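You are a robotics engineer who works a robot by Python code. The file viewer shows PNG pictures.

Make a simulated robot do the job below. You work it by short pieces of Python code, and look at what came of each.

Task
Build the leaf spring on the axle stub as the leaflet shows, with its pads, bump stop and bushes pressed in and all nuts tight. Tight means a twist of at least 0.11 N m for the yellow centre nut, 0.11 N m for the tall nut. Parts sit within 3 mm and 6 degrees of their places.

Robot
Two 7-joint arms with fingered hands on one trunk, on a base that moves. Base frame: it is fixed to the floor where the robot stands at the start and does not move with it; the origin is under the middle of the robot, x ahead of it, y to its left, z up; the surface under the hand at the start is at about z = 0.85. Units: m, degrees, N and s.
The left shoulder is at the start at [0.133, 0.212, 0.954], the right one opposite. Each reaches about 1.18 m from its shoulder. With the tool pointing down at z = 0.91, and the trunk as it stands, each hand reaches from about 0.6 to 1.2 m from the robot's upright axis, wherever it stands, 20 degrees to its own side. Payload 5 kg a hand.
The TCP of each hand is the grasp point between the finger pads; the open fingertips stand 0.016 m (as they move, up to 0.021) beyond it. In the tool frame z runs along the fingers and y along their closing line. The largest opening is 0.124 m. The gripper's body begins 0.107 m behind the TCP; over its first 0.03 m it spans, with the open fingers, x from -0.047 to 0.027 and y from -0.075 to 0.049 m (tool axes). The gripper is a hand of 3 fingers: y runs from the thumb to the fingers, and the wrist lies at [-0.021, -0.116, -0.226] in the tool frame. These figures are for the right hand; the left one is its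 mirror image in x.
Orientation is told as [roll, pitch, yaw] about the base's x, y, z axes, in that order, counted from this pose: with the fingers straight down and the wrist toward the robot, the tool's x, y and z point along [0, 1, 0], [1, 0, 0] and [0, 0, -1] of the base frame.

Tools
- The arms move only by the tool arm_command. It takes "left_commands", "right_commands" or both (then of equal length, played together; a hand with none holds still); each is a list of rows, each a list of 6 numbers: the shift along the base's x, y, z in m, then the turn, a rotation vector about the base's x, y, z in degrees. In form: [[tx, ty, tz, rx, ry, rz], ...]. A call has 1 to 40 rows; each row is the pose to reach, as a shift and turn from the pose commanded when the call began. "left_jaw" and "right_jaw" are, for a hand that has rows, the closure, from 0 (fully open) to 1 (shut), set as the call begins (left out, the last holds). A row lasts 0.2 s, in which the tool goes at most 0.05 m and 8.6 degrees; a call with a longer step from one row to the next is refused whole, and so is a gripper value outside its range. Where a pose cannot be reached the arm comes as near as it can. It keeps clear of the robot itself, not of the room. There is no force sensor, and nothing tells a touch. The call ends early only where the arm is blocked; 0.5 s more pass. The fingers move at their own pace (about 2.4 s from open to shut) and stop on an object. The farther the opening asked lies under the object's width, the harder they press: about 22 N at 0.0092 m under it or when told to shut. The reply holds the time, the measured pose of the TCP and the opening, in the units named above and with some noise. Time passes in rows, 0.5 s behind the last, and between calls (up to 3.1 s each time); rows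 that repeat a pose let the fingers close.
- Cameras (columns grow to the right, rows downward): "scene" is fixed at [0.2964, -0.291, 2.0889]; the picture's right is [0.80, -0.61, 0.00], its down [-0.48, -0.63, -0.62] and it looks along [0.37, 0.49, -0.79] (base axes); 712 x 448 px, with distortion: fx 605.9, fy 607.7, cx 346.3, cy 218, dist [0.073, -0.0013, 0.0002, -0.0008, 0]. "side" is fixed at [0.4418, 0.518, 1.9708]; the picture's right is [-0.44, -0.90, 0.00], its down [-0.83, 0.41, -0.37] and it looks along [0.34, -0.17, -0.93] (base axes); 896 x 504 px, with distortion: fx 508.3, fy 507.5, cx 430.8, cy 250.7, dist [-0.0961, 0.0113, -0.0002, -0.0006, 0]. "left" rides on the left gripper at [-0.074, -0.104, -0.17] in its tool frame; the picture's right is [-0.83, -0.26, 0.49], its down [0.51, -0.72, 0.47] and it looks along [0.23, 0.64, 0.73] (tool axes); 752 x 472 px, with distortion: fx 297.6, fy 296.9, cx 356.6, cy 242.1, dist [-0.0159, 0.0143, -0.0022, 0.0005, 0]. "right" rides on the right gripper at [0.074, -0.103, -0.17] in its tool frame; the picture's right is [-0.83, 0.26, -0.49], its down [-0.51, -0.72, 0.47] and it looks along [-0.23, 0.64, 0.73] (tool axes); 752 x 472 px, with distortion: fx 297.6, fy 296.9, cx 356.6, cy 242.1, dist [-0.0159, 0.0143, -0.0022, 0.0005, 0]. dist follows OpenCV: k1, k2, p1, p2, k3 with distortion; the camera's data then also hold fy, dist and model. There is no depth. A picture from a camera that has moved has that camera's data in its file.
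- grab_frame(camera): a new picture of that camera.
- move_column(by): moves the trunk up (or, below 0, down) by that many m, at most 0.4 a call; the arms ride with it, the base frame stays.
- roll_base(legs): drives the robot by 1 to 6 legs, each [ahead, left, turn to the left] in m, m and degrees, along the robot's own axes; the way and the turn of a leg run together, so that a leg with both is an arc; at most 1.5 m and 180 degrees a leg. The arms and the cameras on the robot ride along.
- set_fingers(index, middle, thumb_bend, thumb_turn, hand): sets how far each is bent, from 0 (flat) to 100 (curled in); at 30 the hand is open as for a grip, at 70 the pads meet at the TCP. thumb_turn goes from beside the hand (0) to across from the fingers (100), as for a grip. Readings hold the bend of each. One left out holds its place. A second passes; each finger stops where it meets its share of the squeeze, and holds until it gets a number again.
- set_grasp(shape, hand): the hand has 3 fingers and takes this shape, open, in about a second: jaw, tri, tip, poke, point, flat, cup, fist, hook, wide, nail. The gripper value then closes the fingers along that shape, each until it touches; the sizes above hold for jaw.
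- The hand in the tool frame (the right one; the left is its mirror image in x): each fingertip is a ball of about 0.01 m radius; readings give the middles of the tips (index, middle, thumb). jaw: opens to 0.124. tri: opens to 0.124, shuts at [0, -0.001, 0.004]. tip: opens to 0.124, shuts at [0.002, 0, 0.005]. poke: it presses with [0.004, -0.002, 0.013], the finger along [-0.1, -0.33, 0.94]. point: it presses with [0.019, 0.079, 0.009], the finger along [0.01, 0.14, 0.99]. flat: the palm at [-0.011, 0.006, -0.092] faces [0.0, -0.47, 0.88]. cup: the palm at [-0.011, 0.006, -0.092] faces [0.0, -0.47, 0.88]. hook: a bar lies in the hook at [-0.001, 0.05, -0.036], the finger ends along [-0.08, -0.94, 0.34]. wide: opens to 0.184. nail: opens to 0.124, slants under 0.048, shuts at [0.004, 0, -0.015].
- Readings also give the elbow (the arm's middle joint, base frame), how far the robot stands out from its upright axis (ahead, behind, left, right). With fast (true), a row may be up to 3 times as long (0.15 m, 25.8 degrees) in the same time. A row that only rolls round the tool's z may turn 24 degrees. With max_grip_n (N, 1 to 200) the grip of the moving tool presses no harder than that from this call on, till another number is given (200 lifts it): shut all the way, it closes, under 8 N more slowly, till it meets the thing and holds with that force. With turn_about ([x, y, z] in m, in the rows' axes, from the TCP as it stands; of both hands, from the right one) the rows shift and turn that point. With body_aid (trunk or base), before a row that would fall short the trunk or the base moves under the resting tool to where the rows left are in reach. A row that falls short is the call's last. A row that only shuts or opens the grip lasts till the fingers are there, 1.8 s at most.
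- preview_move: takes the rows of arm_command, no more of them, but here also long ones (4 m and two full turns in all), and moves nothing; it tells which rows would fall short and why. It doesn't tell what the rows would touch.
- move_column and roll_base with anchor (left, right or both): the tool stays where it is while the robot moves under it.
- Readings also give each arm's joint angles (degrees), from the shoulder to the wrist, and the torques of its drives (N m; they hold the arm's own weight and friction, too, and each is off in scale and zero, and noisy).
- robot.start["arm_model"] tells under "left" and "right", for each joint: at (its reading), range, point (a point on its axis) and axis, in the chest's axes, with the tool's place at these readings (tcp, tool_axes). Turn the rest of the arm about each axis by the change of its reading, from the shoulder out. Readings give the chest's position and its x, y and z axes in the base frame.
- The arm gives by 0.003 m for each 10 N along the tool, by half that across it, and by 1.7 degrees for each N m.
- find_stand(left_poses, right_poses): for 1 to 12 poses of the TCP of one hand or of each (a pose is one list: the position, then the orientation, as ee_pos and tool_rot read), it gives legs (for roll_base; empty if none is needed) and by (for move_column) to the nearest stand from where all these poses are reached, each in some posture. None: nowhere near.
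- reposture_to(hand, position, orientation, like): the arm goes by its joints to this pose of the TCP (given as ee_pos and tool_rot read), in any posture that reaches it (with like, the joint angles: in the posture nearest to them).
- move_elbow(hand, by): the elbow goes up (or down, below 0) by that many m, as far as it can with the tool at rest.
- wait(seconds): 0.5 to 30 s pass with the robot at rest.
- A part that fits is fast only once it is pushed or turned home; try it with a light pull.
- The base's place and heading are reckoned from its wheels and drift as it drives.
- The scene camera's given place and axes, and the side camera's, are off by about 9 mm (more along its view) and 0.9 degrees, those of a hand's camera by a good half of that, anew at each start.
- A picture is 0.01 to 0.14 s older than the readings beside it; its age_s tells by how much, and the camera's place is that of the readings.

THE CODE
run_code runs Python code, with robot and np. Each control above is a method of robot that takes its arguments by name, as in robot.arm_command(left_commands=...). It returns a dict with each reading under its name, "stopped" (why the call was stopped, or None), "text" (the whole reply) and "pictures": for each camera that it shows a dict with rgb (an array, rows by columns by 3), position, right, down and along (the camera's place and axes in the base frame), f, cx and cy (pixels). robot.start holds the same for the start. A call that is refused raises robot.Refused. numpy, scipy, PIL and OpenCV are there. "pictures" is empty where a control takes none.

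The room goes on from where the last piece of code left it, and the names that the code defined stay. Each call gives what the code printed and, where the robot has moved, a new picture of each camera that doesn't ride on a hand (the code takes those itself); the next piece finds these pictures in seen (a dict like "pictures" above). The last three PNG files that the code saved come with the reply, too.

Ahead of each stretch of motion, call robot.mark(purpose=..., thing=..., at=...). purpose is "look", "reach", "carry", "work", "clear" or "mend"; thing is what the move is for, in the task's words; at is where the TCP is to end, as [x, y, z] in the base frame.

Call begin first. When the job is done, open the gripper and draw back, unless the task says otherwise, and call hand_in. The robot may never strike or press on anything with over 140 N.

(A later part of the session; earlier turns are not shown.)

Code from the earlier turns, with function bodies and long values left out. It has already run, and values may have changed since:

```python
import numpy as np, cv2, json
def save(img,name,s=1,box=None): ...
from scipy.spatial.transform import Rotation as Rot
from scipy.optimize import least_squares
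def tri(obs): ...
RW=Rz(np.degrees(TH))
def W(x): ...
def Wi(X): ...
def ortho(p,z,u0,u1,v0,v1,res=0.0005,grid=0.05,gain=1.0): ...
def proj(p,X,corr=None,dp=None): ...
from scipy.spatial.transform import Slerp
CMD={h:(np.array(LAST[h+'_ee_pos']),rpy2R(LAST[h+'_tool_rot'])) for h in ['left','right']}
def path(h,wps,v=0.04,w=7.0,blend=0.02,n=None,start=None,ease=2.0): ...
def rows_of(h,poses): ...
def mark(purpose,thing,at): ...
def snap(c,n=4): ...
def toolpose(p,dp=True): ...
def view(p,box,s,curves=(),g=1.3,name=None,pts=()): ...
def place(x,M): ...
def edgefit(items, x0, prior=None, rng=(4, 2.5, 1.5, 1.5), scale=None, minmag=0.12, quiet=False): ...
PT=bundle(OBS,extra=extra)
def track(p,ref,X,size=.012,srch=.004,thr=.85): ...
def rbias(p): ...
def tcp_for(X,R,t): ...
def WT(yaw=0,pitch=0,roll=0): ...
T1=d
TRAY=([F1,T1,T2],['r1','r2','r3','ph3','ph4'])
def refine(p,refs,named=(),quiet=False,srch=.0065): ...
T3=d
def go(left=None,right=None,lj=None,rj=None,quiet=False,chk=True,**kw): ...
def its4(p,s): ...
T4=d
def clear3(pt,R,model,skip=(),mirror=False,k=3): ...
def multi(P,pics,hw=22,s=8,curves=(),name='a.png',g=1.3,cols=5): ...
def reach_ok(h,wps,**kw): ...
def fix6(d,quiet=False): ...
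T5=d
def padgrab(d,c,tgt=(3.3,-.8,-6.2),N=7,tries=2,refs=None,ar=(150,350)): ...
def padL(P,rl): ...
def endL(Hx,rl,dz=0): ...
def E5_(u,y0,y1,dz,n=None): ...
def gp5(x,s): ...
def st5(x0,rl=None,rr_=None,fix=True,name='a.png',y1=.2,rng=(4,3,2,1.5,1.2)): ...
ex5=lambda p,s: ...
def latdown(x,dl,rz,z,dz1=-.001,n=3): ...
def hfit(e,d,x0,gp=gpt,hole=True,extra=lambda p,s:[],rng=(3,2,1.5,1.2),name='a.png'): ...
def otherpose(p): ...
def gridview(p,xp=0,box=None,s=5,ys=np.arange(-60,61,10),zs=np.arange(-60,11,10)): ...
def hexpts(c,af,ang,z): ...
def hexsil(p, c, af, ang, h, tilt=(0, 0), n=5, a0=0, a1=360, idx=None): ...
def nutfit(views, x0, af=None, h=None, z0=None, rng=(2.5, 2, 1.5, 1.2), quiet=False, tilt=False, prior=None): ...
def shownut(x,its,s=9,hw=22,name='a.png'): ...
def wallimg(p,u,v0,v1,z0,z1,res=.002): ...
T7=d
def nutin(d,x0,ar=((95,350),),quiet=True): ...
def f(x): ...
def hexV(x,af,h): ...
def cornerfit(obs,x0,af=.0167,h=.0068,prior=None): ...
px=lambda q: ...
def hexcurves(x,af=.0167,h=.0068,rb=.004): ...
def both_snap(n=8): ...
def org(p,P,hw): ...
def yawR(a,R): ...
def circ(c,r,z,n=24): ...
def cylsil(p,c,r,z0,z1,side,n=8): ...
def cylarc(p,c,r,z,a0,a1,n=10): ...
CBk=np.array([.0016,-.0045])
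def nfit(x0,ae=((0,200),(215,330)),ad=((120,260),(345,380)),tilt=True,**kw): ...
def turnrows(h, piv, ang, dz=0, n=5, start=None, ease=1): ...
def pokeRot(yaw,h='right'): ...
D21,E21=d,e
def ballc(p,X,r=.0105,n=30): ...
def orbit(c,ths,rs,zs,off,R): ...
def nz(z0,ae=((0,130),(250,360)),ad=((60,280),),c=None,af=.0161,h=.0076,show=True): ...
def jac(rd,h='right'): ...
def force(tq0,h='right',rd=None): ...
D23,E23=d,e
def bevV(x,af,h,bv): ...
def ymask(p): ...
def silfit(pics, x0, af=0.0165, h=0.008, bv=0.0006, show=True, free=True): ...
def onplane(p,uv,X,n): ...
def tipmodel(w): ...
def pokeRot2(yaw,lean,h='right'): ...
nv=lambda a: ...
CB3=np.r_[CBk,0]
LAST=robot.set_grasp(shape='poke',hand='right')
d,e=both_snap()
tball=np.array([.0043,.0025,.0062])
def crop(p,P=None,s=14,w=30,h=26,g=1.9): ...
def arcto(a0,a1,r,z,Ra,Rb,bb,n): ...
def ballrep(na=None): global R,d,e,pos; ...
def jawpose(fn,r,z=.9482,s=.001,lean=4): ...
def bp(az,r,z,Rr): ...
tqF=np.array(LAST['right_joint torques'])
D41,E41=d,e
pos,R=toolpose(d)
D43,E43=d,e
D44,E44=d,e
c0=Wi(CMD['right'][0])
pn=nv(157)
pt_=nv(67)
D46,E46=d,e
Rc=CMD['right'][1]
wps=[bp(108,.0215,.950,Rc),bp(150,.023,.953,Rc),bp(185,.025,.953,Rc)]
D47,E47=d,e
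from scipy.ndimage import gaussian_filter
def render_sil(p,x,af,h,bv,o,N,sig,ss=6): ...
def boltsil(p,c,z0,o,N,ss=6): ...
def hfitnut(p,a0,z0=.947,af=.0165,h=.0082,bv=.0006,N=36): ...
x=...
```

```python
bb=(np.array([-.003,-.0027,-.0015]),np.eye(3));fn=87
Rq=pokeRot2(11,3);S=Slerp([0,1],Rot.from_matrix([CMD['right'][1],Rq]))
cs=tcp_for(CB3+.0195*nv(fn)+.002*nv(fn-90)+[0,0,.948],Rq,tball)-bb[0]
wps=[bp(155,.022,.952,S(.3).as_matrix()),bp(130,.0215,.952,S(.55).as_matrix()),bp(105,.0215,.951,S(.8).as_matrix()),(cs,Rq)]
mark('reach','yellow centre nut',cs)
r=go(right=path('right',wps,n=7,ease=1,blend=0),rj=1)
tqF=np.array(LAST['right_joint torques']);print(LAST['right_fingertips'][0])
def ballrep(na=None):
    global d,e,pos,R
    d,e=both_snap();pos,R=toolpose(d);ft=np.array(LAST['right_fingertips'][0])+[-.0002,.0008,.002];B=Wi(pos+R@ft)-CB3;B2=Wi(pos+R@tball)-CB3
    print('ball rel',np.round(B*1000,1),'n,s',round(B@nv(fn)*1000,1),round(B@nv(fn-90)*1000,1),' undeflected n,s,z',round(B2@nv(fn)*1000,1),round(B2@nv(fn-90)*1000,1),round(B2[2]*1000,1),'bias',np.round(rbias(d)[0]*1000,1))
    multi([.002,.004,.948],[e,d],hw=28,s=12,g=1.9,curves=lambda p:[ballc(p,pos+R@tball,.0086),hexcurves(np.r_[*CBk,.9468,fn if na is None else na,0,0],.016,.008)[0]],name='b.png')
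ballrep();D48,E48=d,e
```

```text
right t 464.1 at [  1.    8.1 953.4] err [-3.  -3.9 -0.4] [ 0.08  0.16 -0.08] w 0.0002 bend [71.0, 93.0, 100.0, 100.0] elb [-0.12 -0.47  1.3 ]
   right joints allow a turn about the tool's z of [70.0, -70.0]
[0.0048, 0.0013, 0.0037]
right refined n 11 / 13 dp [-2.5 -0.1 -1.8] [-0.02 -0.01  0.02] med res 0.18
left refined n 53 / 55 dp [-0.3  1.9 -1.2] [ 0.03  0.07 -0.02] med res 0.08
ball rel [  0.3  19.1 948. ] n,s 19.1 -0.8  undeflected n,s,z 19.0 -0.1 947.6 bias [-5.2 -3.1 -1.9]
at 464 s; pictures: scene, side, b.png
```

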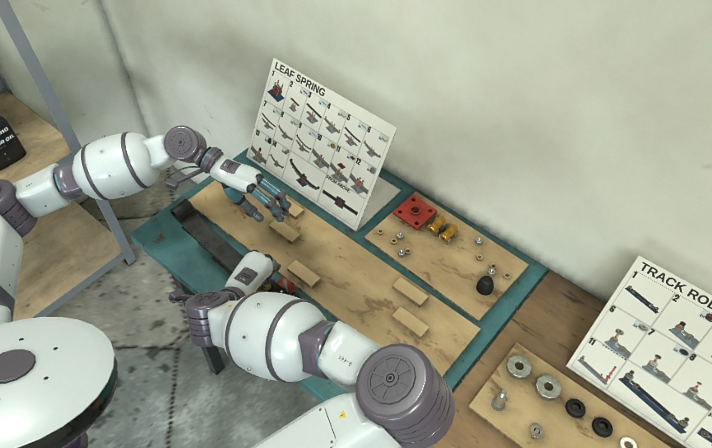

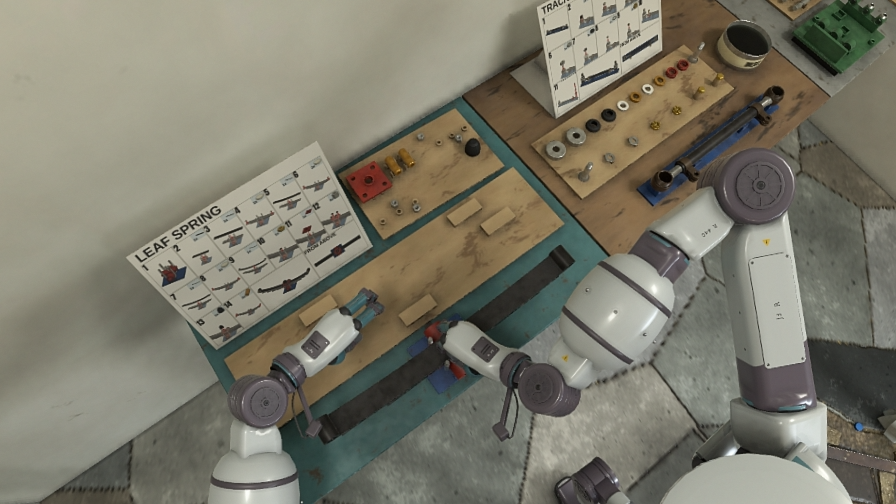

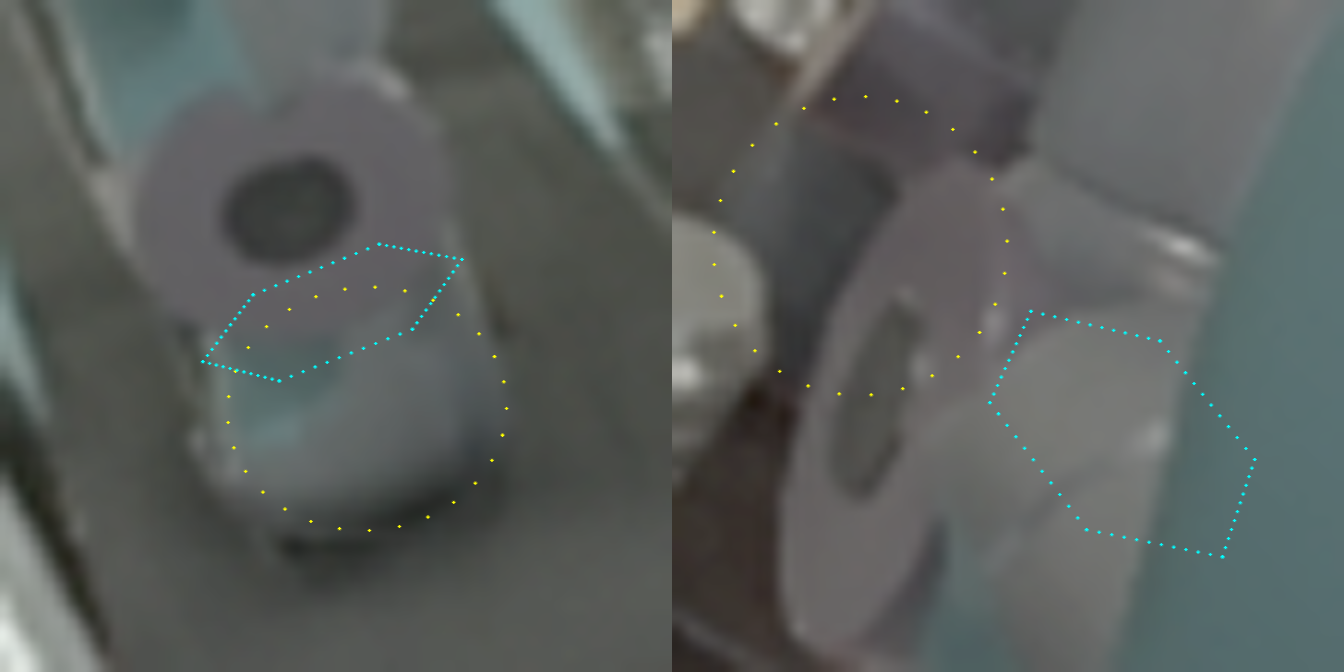

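```python
mark('work','yellow centre nut',Wi(CMD['right'][0]))
c0=Wi(CMD['right'][0]);c1=c0+.002*nv(fn-90)-.0028*nv(fn)+[0,0,.0003]
r=go(right=path('right',[(c1,None),(c1-.017*nv(fn)+.004*nv(fn-90)+[0,0,-.003],None)],n=7,ease=1,blend=0))
print(LAST['right_fingertips'][0],force(tqF))
ballrep();D49,E49=d,e
```

```text
right t 465.9 at [ 10.4 -11.1 952.3] err [ 1.4 -3.   1.2] [ 0.3  -0.01 -0.41] w 0.0002 bend [68.0, 93.0, 100.0, 100.0] elb [-0.13 -0.5   1.27]
   right joints allow a turn about the tool's z of [70.0, -70.0]
[0.0035, 0.0046, 0.0047] [-11.5   1.1  -0.8]
right refined n 11 / 11 dp [-2.2  0.8 -2.2] [-0.05  0.03 -0.04] med res 0.12
left refined n 23 / 24 dp [ 0.3  2.5 -1.5] [ 0.08 -0.01  0.04] med res 0.15
ball rel [ 13.7  -2.2 947.6] n,s -1.5 13.8  undeflected n,s,z -1.2 10.8 947.1 bias [-0.3 -3.7  0.3]
at 466 s; pictures: scene, side, b.png
```

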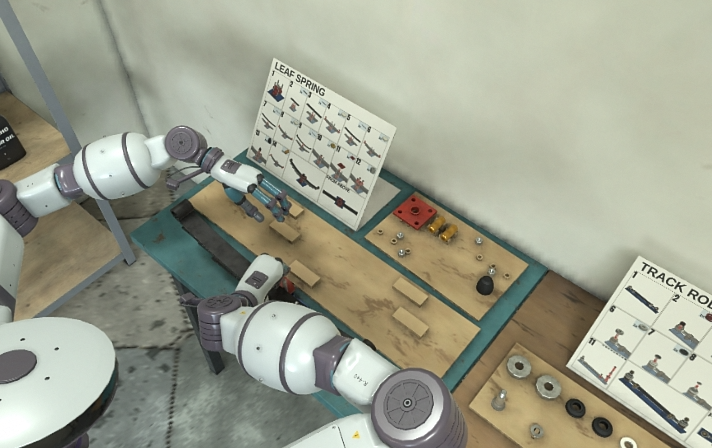

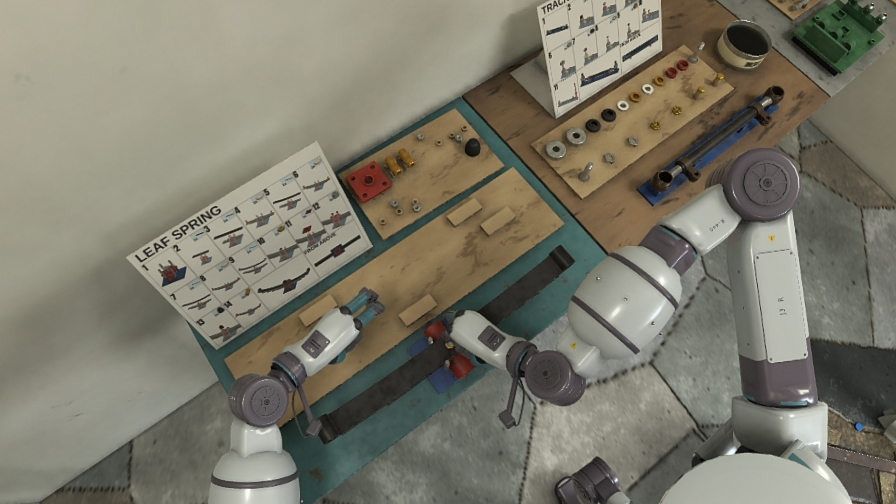

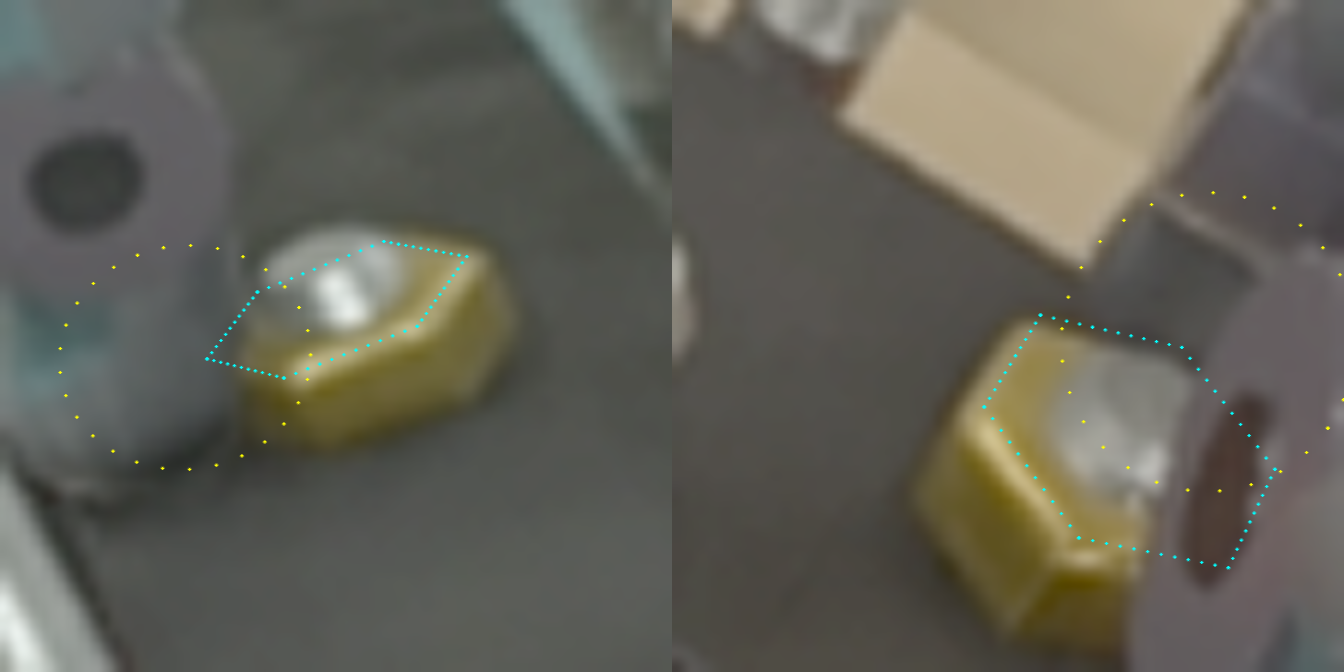

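```python
bb=(np.array([-.0037,-.005,-.0007]),np.eye(3));fn=266
w3=jawpose(fn,.023,.9482,s=.001,lean=10)
Rc=CMD['right'][1];S=Slerp([0,1],Rot.from_matrix([Rc,w3[1]]))
c0=Wi(CMD['right'][0])
mark('reach','yellow centre nut',w3[0])
wps=[(c0+[.009,0,.002],Rc),(c0+[.009,0,.028],S(.15).as_matrix()),(w3[0]+[0,0,.028],S(.85).as_matrix()),(w3[0]+[0,0,.012],w3[1]),w3]
r=go(right=path('right',wps,ease=1,blend=0,w=7.5,v=.02),rj=1)
tqF=np.array(LAST['right_joint torques']);print(LAST['right_fingertips'][0],LAST['right_joint angles'])
ballrep();D50,E50=d,e
save(np.hstack([crop(p) for p in (E47,E49,E50)]),'a.png')
```

```text
right t 469.1 at [  5.7 -31.5 953.2] err [-2.2 -4.4  0.6] [-0.24  0.1  -0.14] w 0.0002 bend [71.0, 93.0, 100.0, 100.0] elb [-0.18 -0.54  1.3 ]
   right joints allow a turn about the tool's z of [230.0, -300.0]
[0.0036, 0.0015, 0.0035] [157.5, 37.9, -135.3, 109.9, 17.1, 37.1, 78.3]
right refined n 3 / 3 dp [ 0.7 -2.1 -1.4] [-0.08  0.   -0.07] med res 0.16
left refined n 37 / 39 dp [-0.7  1.2 -1.1] [ 0.07  0.19 -0.06] med res 0.09
ball rel [ -0.3 -24.7 948.8] n,s 24.6 -1.4  undeflected n,s,z 24.3 -0.4 948.4 bias [-2.4 -6.4 -0.5]
at 469 s; pictures: scene, side, b.png, a.png
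```

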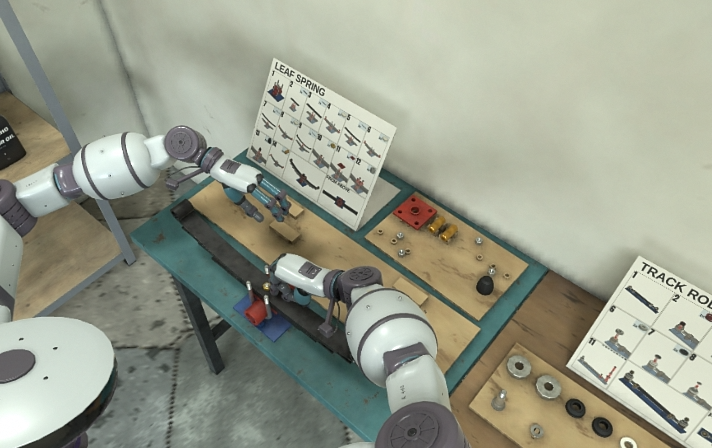

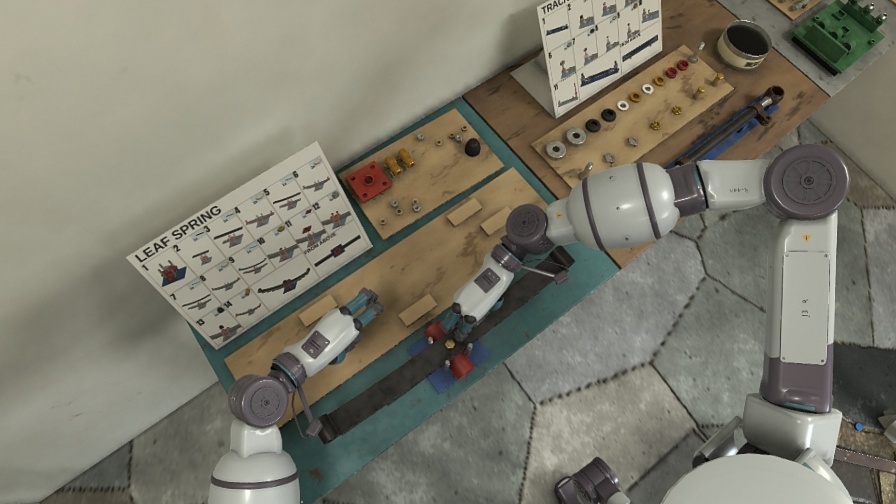

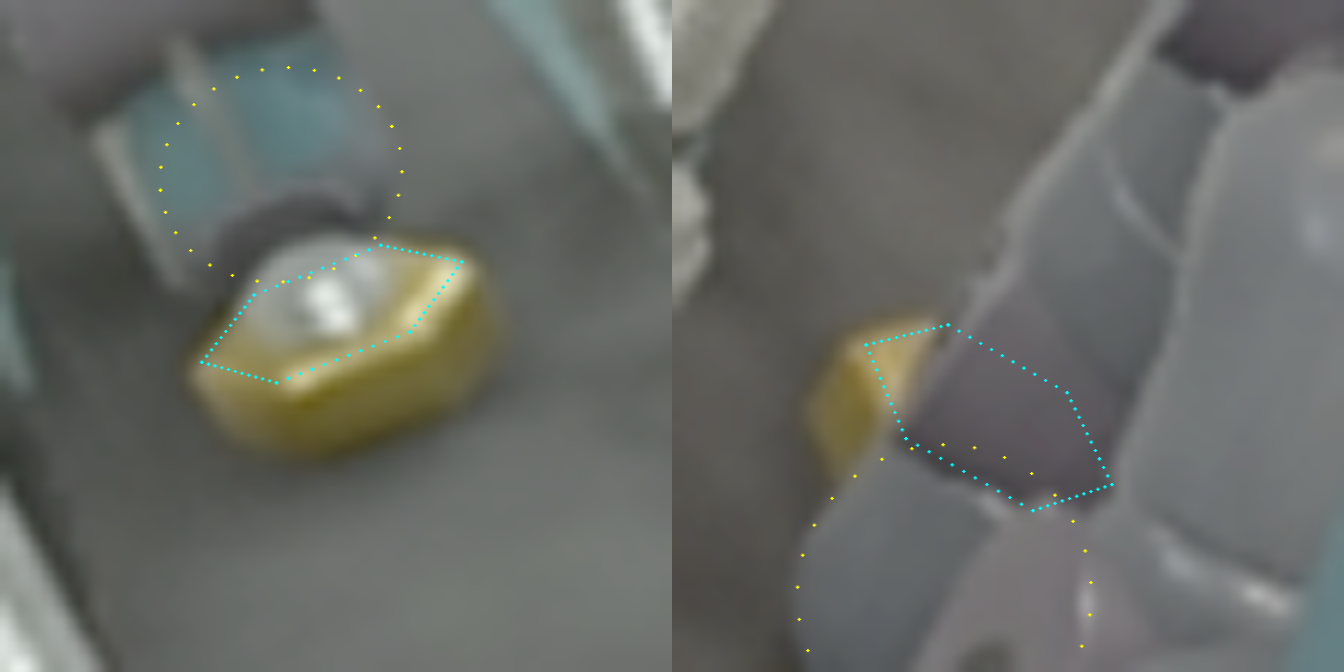

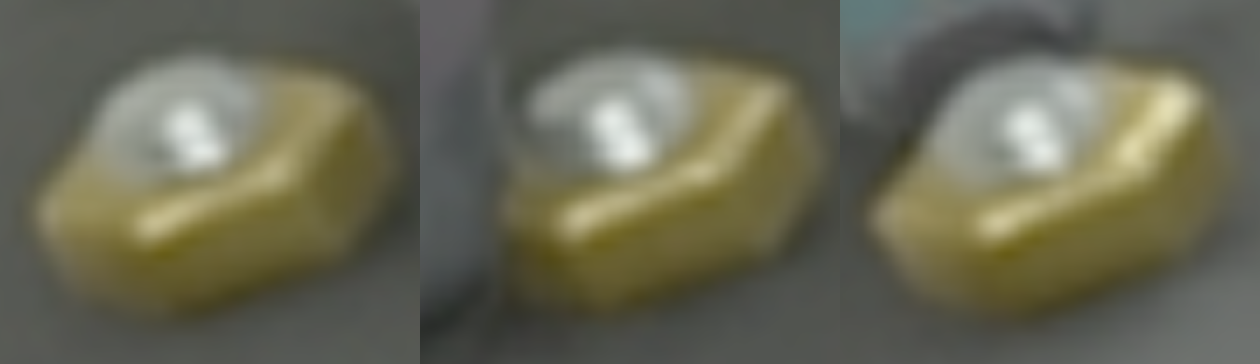

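```python
mark('work','yellow centre nut',Wi(CMD['right'][0]))
c0=Wi(CMD['right'][0]);c1=c0+.0022*nv(fn-90)-.0045*nv(fn)
x=path('right',[(c1,None),(c1-.040*nv(fn)+[0,0,-.007],None)],n=9,ease=1,blend=0)
r=go(right=x)
print(LAST['right_fingertips'],force(tqF))
ballrep();D51,E51=d,e
save(np.hstack([crop(p) for p in (E50,E51)]),'a.png')
```

```text
right t 471.5 at [  7.6  -3.7 955.2] err [ -1.2 -21.2   9.6] [-0.65  0.35  0.11] w 0.0002 bend [76.0, 93.0, 100.0, 100.0] elb [-0.16 -0.54  1.27]
   right joints allow a turn about the tool's z of [230.0, -310.0]
[[0.0079, -0.0167, -0.005], [-0.013, -0.0036, -0.0574], [0.008, -0.0073, -0.0495]] [  6.2  47.1 -20. ]
right refined n 3 / 3 dp [ 1.  -2.5 -1.1] [-0.06 -0.01 -0.06] med res 0.15
left refined n 52 / 53 dp [ 0.2  1.7 -1.4] [-0.02  0.04 -0.1 ] med res 0.09
ball rel [  0.3 -17.3 948.4] n,s 17.3 -1.5  undeflected n,s,z -3.6 -1.3 948.8 bias [ -0.4 -23.2   7. ]
at 471 s; pictures: scene, side, b.png, a.png
```

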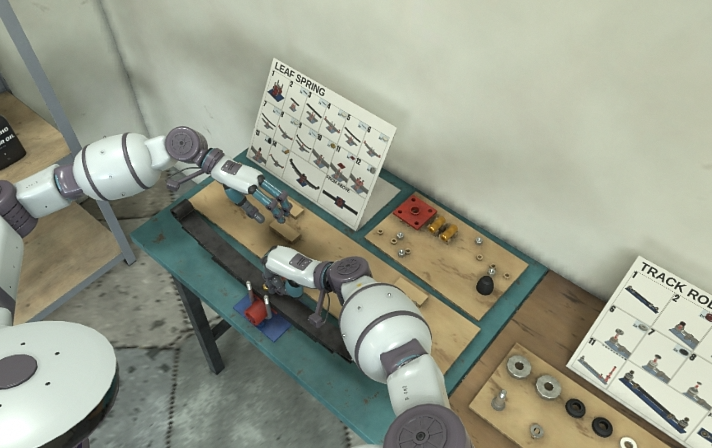

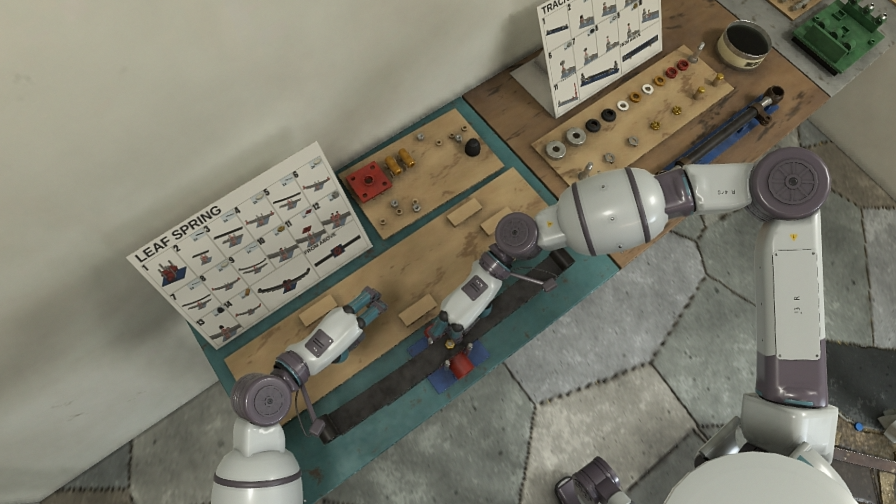

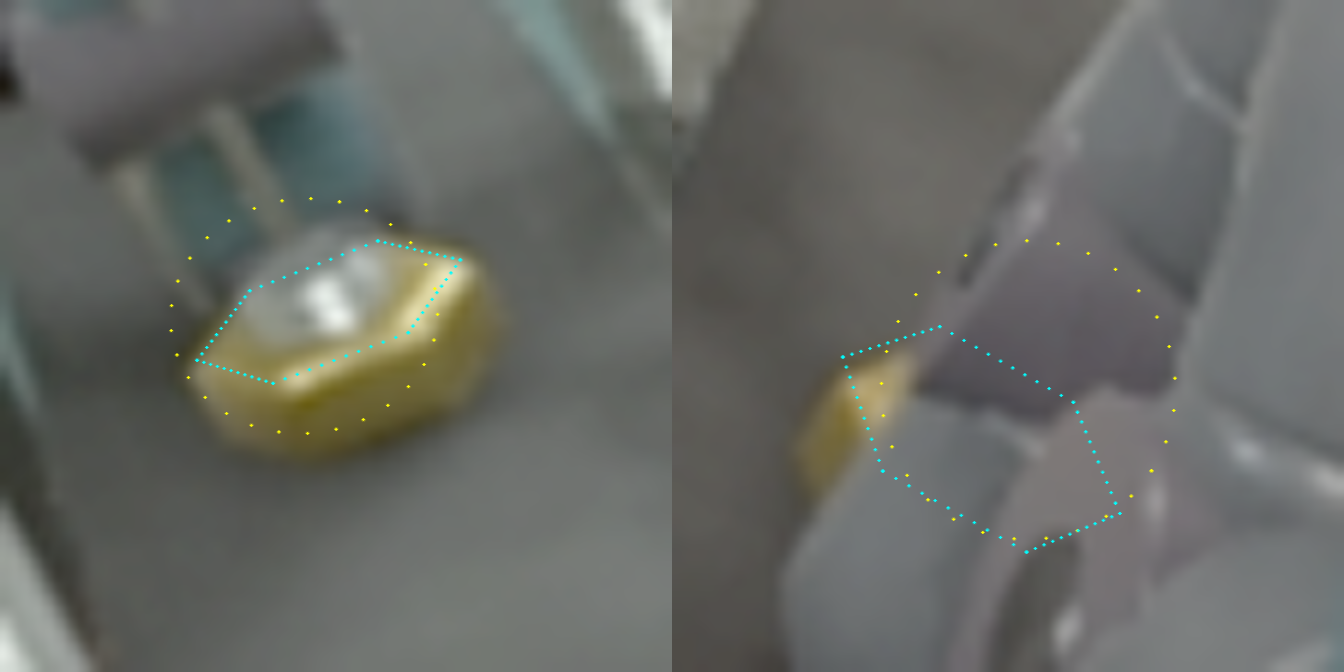

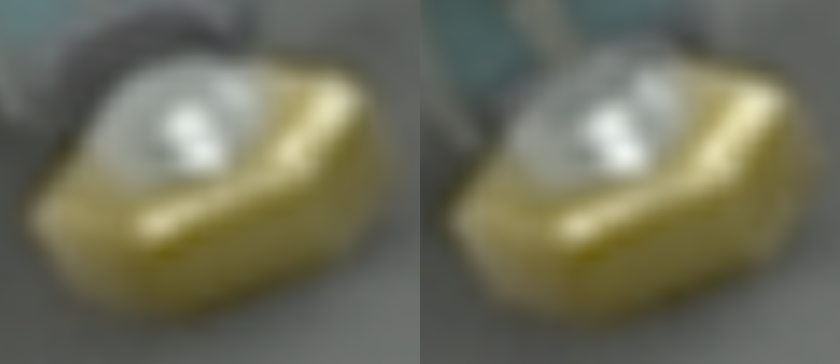

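```python
piv=CBk-np.array([-.003,-.0055])
x=turnrows('right',piv,-14,4,n=6)
x=[(p+RW@(.004*t*nv(fn-97)),R_) for (p,R_),t in zip(x,np.linspace(1/6,1,6))]
r=go(right=x)
print(LAST['right_fingertips'],force(tqF))
ballrep();D52,E52=d,e
save(np.hstack([crop(p) for p in (E50,E51,E52)]),'a.png')
```

```text
right t 473.2 at [  7.1   1.6 957. ] err [ -1.7 -15.1   7.4] [-0.57 -0.13  0.27] w 0.0002 bend [78.0, 93.0, 100.0, 100.0] elb [-0.18 -0.57  1.27]
   right joints allow a turn about the tool's z of [210.0, -360.0]
[[0.0084, -0.0188, -0.0076], [-0.013, -0.0036, -0.0574], [0.0076, -0.0049, -0.0496]] [  4.6  38.3 -16. ]
right refined n 6 / 6 dp [ 0.4 -3.7 -1.1] [-0.08 -0.14  0.01] med res 0.13
left refined n 53 / 55 dp [ 1.   1.  -0.6] [ 0.01 -0.01 -0.04] med res 0.08
ball rel [ -6.8 -14.3 952.7] n,s 14.7 5.8  undeflected n,s,z -8.7 0.5 951.9 bias [ -3.1 -18.3   6. ]
at 473 s; pictures: scene, side, b.png, a.png
```

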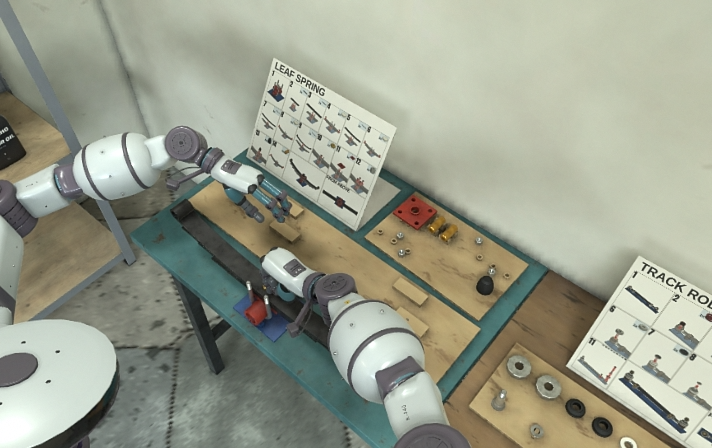

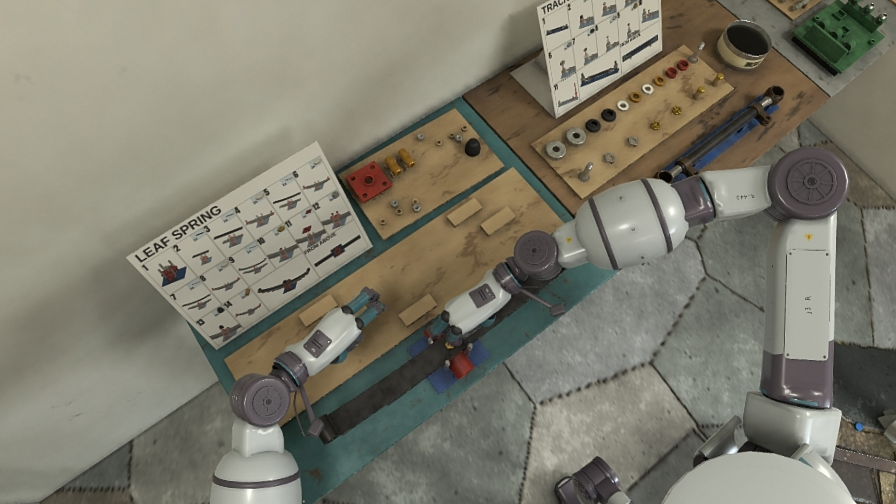

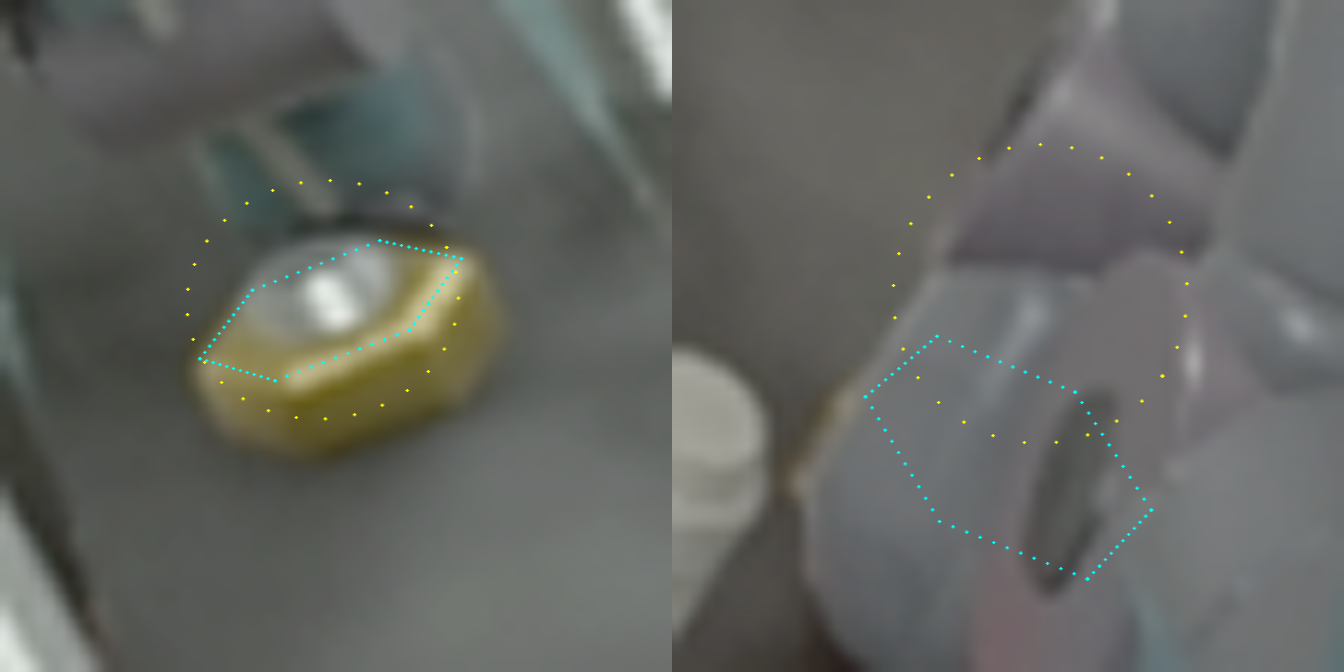

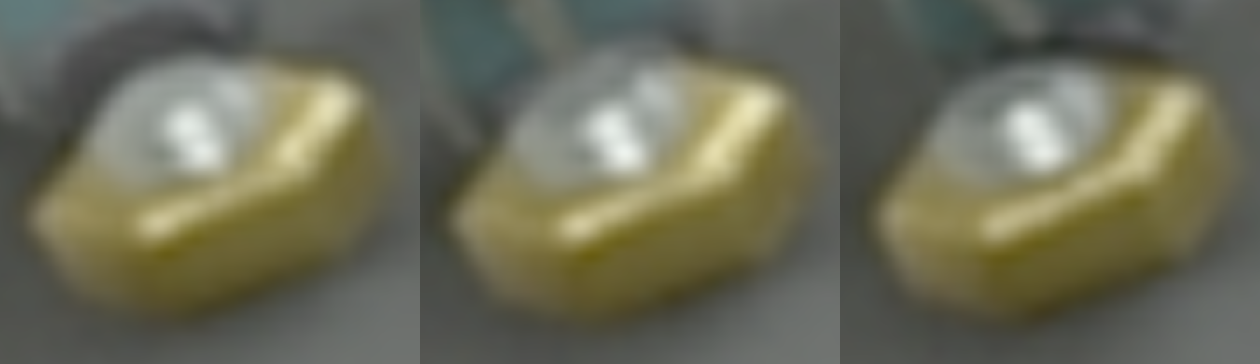

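```python
sS=snap('side',8);sC=snap('scene',8)
for nm,a,b_ in [('TL',(127,256),(275,59)),('TR',(319,142),(397,126)),('BR',(372,248),(358,230))]:
    print(nm,np.round(Wi(tri([(sS,np.array(a,float)),(sC,np.array(b_,float))]))*1000))
PL=np.array([.4505,-.095,.871])
pics=[(k,v) for k,v in globals().items() if isinstance(v,dict) and 'rgb' in v and v.get('cam') in('right','left') and k[0] in 'Td' and len(k)<5]
good=[]
for k,v in pics:
    c=proj(v,W(PL));t=Wi(v['position']);dist=np.linalg.norm(t-PL)
    if 30<c[0]<720 and 30<c[1]<440 and dist<.4 and (W(PL)-v['position'])@v['along']>0: print(k,np.round(t*1000),round(dist,2),np.round(c));good.append(v)
multi(PL,good[:6],hw=90,s=2,g=1.4,cols=3);
```

```text
TL [ 464.  411. 1103.]
TR [ 452.  -11. 1118.]
BR [313.  -9. 844.]
d0 [ 254. -236. 1031.] 0.29 [416. 209.]
T1 [ 250. -143. 1058.] 0.28 [311. 178.]
T2 [ 254. -239. 1039.] 0.3 [409. 211.]
T3 [ 311. -154. 1046.] 0.23 [144. 161.]
dg0 [ 258. -265. 1032.] 0.3 [184.  43.]
T4 [ 263. -271. 1042.] 0.31 [170.  55.]
at 473 s; pictures: a.png
```

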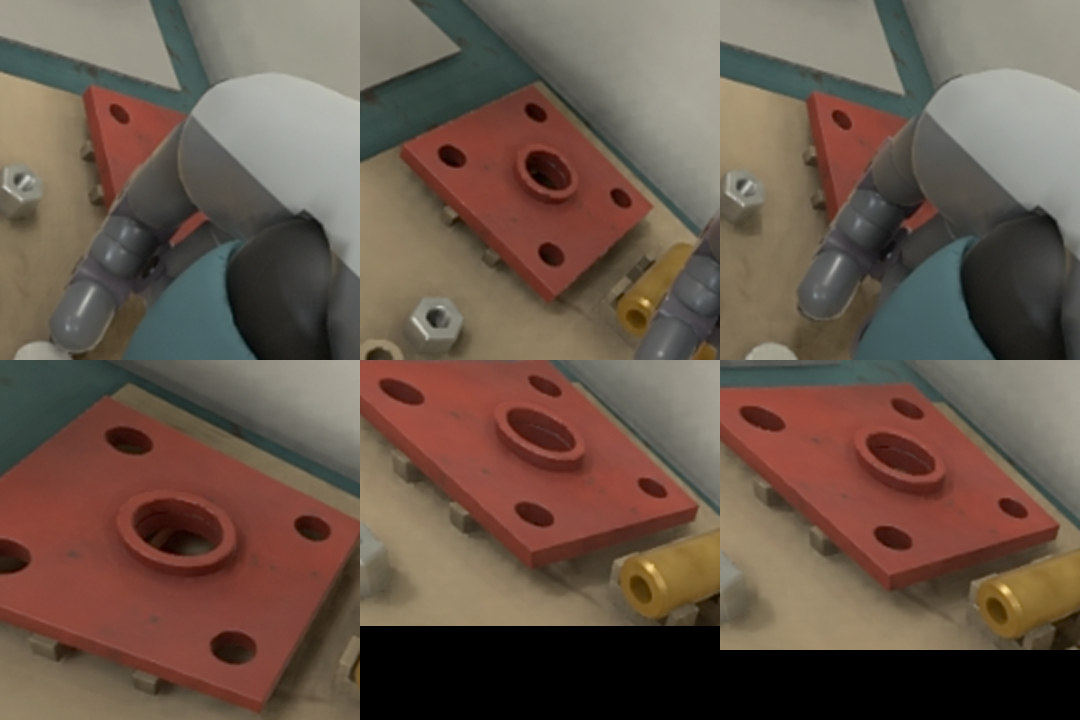

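```python
def plate_items(p,which):
    # x=[u,v,ztop,rx,ry,rz,a,b,t,rh,rco,rci,hc]
    it=[]
    def P(x,M): return place(x,M)
    tt=np.linspace(0,2*np.pi,28)
    for su,sv in((1,1),(1,-1),(-1,-1),(-1,1)):
        if f'h{su}{sv}' in which or 'holes' in which: it.append((p,lambda x,su=su,sv=sv:P(x,np.c_[su*.0285+x[9]*np.cos(tt),sv*.0285+x[9]*np.sin(tt),0*tt])))
    s=np.linspace(-.036,.036,16)
    E={'near':lambda x:np.c_[-x[6]+0*s,s,0*s],'nearb':lambda x:np.c_[-x[6]+0*s,s,-x[8]+0*s],'far':lambda x:np.c_[x[6]+0*s,s,0*s],'left':lambda x:np.c_[s,x[7]+0*s,0*s],'right':lambda x:np.c_[s,-x[7]+0*s,0*s],'rightb':lambda x:np.c_[s,-x[7]+0*s,-x[8]+0*s],'leftb':lambda x:np.c_[s,x[7]+0*s,-x[8]+0*s],
       'co':lambda x:np.c_[x[10]*np.cos(tt),x[10]*np.sin(tt),x[12]+0*tt],'ci':lambda x:np.c_[x[11]*np.cos(tt),x[11]*np.sin(tt),x[12]+0*tt]}
    for k in which:
        if k in E: it.append((p,lambda x,k=k:P(x,E[k](x))))
    return it
xpl=np.array([.4505,-.0951,.8713,0,0,-1.7,.042,.0425,.007,.006,.015,.011,.005])
its=plate_items(T1,['holes','nearb','far','left','rightb','co','ci'])+plate_items(T3,['h11','h1-1','h-1-1','nearb','left','co','ci'])+plate_items(T4,['holes','nearb','far','rightb','co','ci'])
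xpl=edgefit(its,xpl,prior=lambda x:[x[3]/.1,x[4]/.1],rng=(3,2,1.5,1.2),minmag=.06)
multi(PL,[T1,T3,T4],hw=80,s=4,g=1.4,cols=2,curves=lambda p:[i[1](xpl) for i in its if i[0] is p]);
save(ortho(T3,.862,.39,.43,-.135,-.06,res=.0001,grid=.01,gain=1.5),'b.png');save(ortho(T4,.862,.39,.43,-.135,-.06,res=.0001,grid=.01,gain=1.5),'c.png')
```

```text
fit [450.35 -95.02 871.77  -0.26   0.14  -1.95  42.1   41.83   7.29   5.62  14.33  10.88   5.71] sd [0.07 0.05 0.08 0.08 0.08 0.05 0.11 0.06 0.16 0.03 0.06 0.05 0.07] rms [(0.69, 28), (0.43, 28), (0.51, 28), (0.61, 28), (0.48, 16), (0.68, 16), (1.04, 9), (0.2, 16), (0.45, 20), (0.7, 26), (0.41, 28), (0.51, 28), (0.14, 28), (0.15, 16), (0.13, 16), (0.42, 28), (0.2, 28), (0.1, 28), (0.23, 28), (0.1, 28), (0.25, 28), (0.17, 16), (0.19, 16), (0.13, 16), (0.31, 28), (0.15, 28)]
at 473 s; pictures: a.png, b.png, c.png
```

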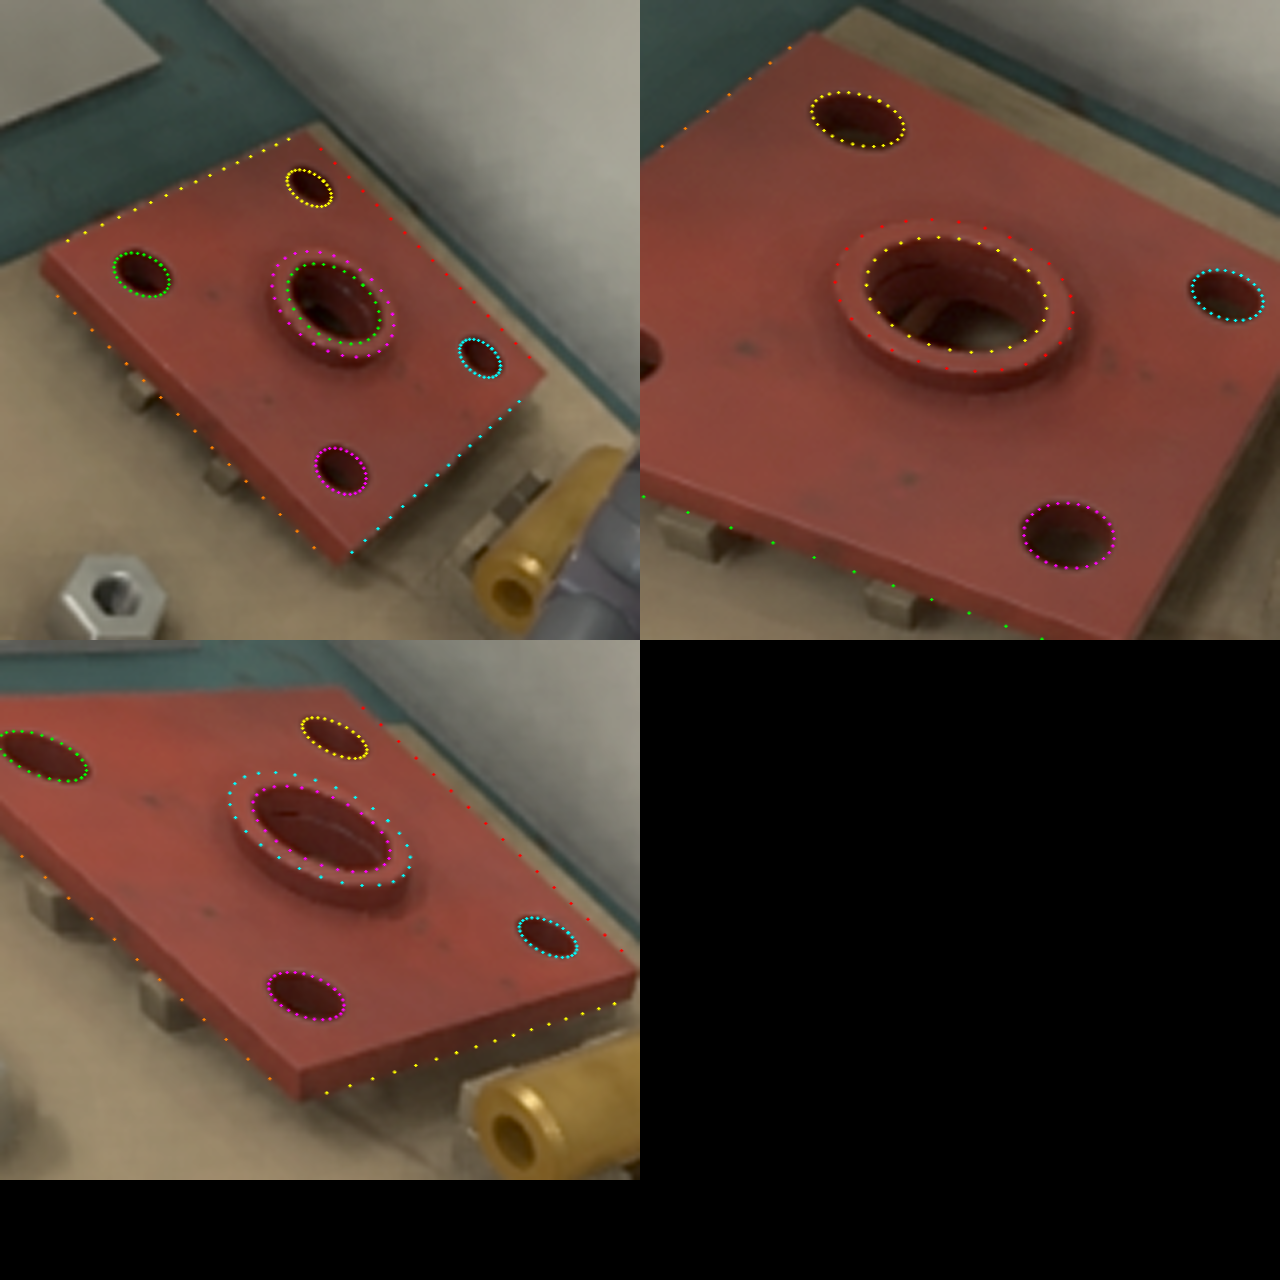

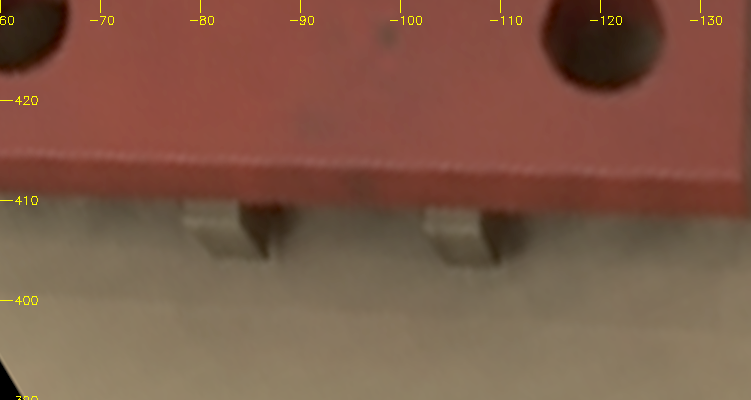

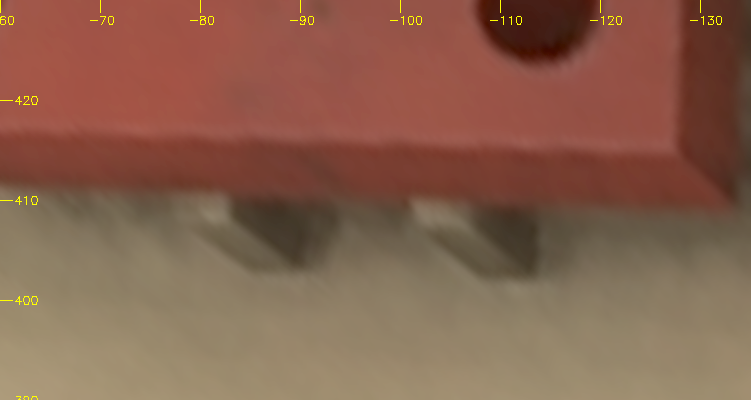

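```python
c0=Wi(CMD['right'][0]);Rc=CMD['right'][1]
Rg=WT(-1.9,-1);bt=(np.array([-.002,-.003,.0005]),np.eye(3))
hov=np.array([.425,-.095,.945])-bt[0]
S=Slerp([0,1],Rot.from_matrix([Rc,Rg]))
mark('clear','yellow centre nut',c0+.047*nv(256)+[0,0,.05])
x=path('right',[(c0+.047*nv(256)+[0,0,.004],None)],n=5,ease=1)
x+=path('right',[(c0+.047*nv(256)+[0,0,.045],None)],n=3,ease=.6,start=x[-1])
r=go(right=x)
mark('reach','red plate',[.450,-.093,.875])
x=path('right',[([.12,-.11,1.02],S(.35).as_matrix()),([.33,-.11,.98],S(.9).as_matrix()),(hov,Rg)],v=.04,w=8,blend=.04)
r=go(right=x)
LAST=robot.set_grasp(shape='jaw',hand='right');print(LAST['right_fingertips'],LAST['right_joint angles'])
def tsnap():
    d=snap('right',8);refine(d,[T7,T5,T4,T3]+(list(TRAY[0]) if isinstance(TRAY[0],(list,tuple)) else [TRAY[0]]));return d
d=tsnap();print(rbias(d)[0]*1000)
view(d,(0,0,752,472),1.5,[i[1](xpl) for i in plate_items(d,['holes','near','far','left','right','co'])],name='a.png');
```

```text
right t 475.3 at [ -3.6 -30.2 994.2] err [-1.  -1.3 -0.4] [-0.18 -0.2  -0.13] w 0.0002 bend [68.0, 93.0, 100.0, 100.0] elb [-0.22 -0.6   1.27]
   right joints allow a turn about the tool's z of [30.0, -330.0]
Traceback (most recent call last):
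  File "code335", line 11, in <module>
    r=go(right=x)
  File "code189", line 8, in go
    if 'every row is in reach' not in t: raise RuntimeError(t)
                                         ^^^^^^^^^^^^^^^^^^^^^
RuntimeError: right hand would fall short: row 9, 10, 11, 12, 13, 14, 15 (row 9: joint 5, 7 at its end (1 is at the shoulder); short by 0.01 m and 3.0 degrees; another posture of the arm reaches the last pose; with body_aid the robot looks for a place from which the rows are in reach)
right fingertips at the last pose, as now bent (base frame): [[1.047, 0.389, 0.939], [1.039, 0.37, 1.001], [1.036, 0.391, 0.994]]
at 475 s; pictures: scene, side
```

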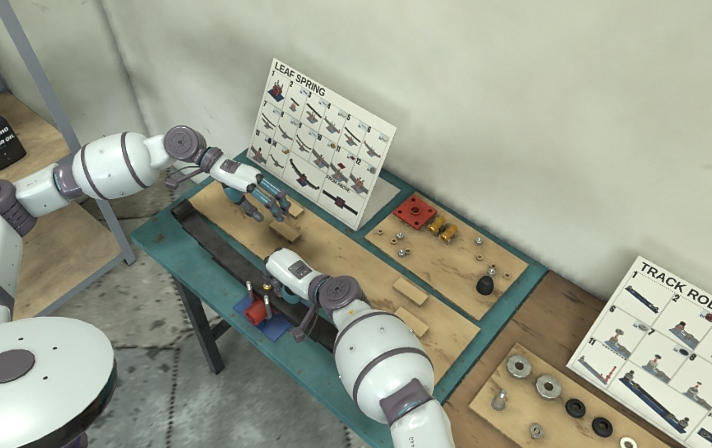

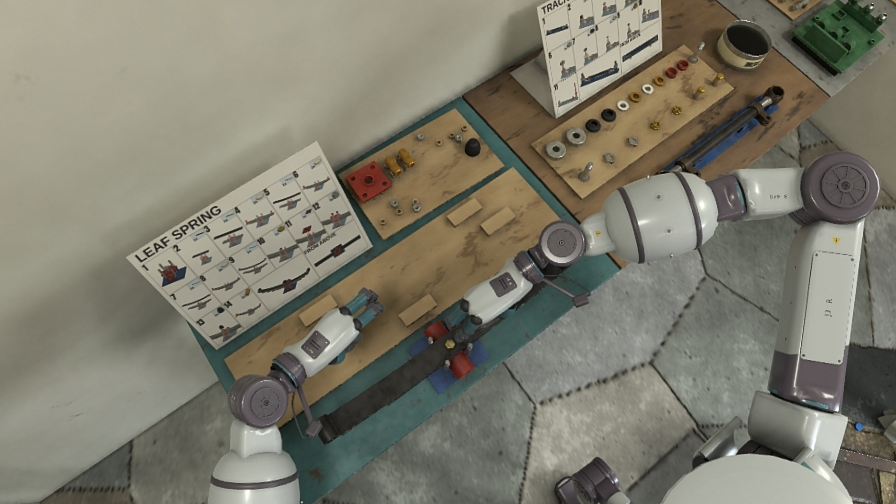

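```python
print(LAST['right_joint angles'])
cands={}
for nm,wps in {'a':[([.03,-.06,1.01],S(.5).as_matrix()),([.13,-.11,1.02],S(.85).as_matrix()),([.33,-.11,.98],Rg),(hov,Rg)],
               'b':[([.01,-.04,1.01],S(.65).as_matrix()),([.13,-.11,1.02],Rg),([.33,-.11,.98],Rg),(hov,Rg)],
               'c':[([.06,-.07,1.01],S(.5).as_matrix()),([.2,-.11,1.01],S(.85).as_matrix()),([.33,-.11,.98],Rg),(hov,Rg)]}.items():
    x=path('right',wps,v=.04,w=8,blend=.03);cands[nm]=x;print(nm,len(x),robot.preview_move(right_commands=rows_of('right',x))['text'][:200])
```

```text
[156.5, 47.4, -125.3, 119.6, -3.1, 19.9, 104.7]
a 19 right hand would fall short: row 4, 5, 6, 7, 8, 9, 10, 11, 12, 13, 14, 15, 16, 17, 18, 19 (row 4: joint 1 at its end (1 is at the shoulder); short by 0.004 m and 3.0 degrees; another posture of the ar
b 21 right hand would fall short: row 4, 5, 6, 7, 8, 9, 10, 11, 12, 13, 14, 15, 16, 17, 18, 19, 20, 21 (row 4: joint 1 at its end (1 is at the shoulder); short by 0.003 m and 5.0 degrees; another posture o
c 18 right hand would fall short: row 4, 5, 6, 7, 8, 9, 10, 11, 12, 13, 14, 15, 16, 17, 18 (row 4: joint 1 at its end (1 is at the shoulder); short by 0.004 m and 2.0 degrees; another posture of the arm re
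at 475 s; pictures: scene, side
```

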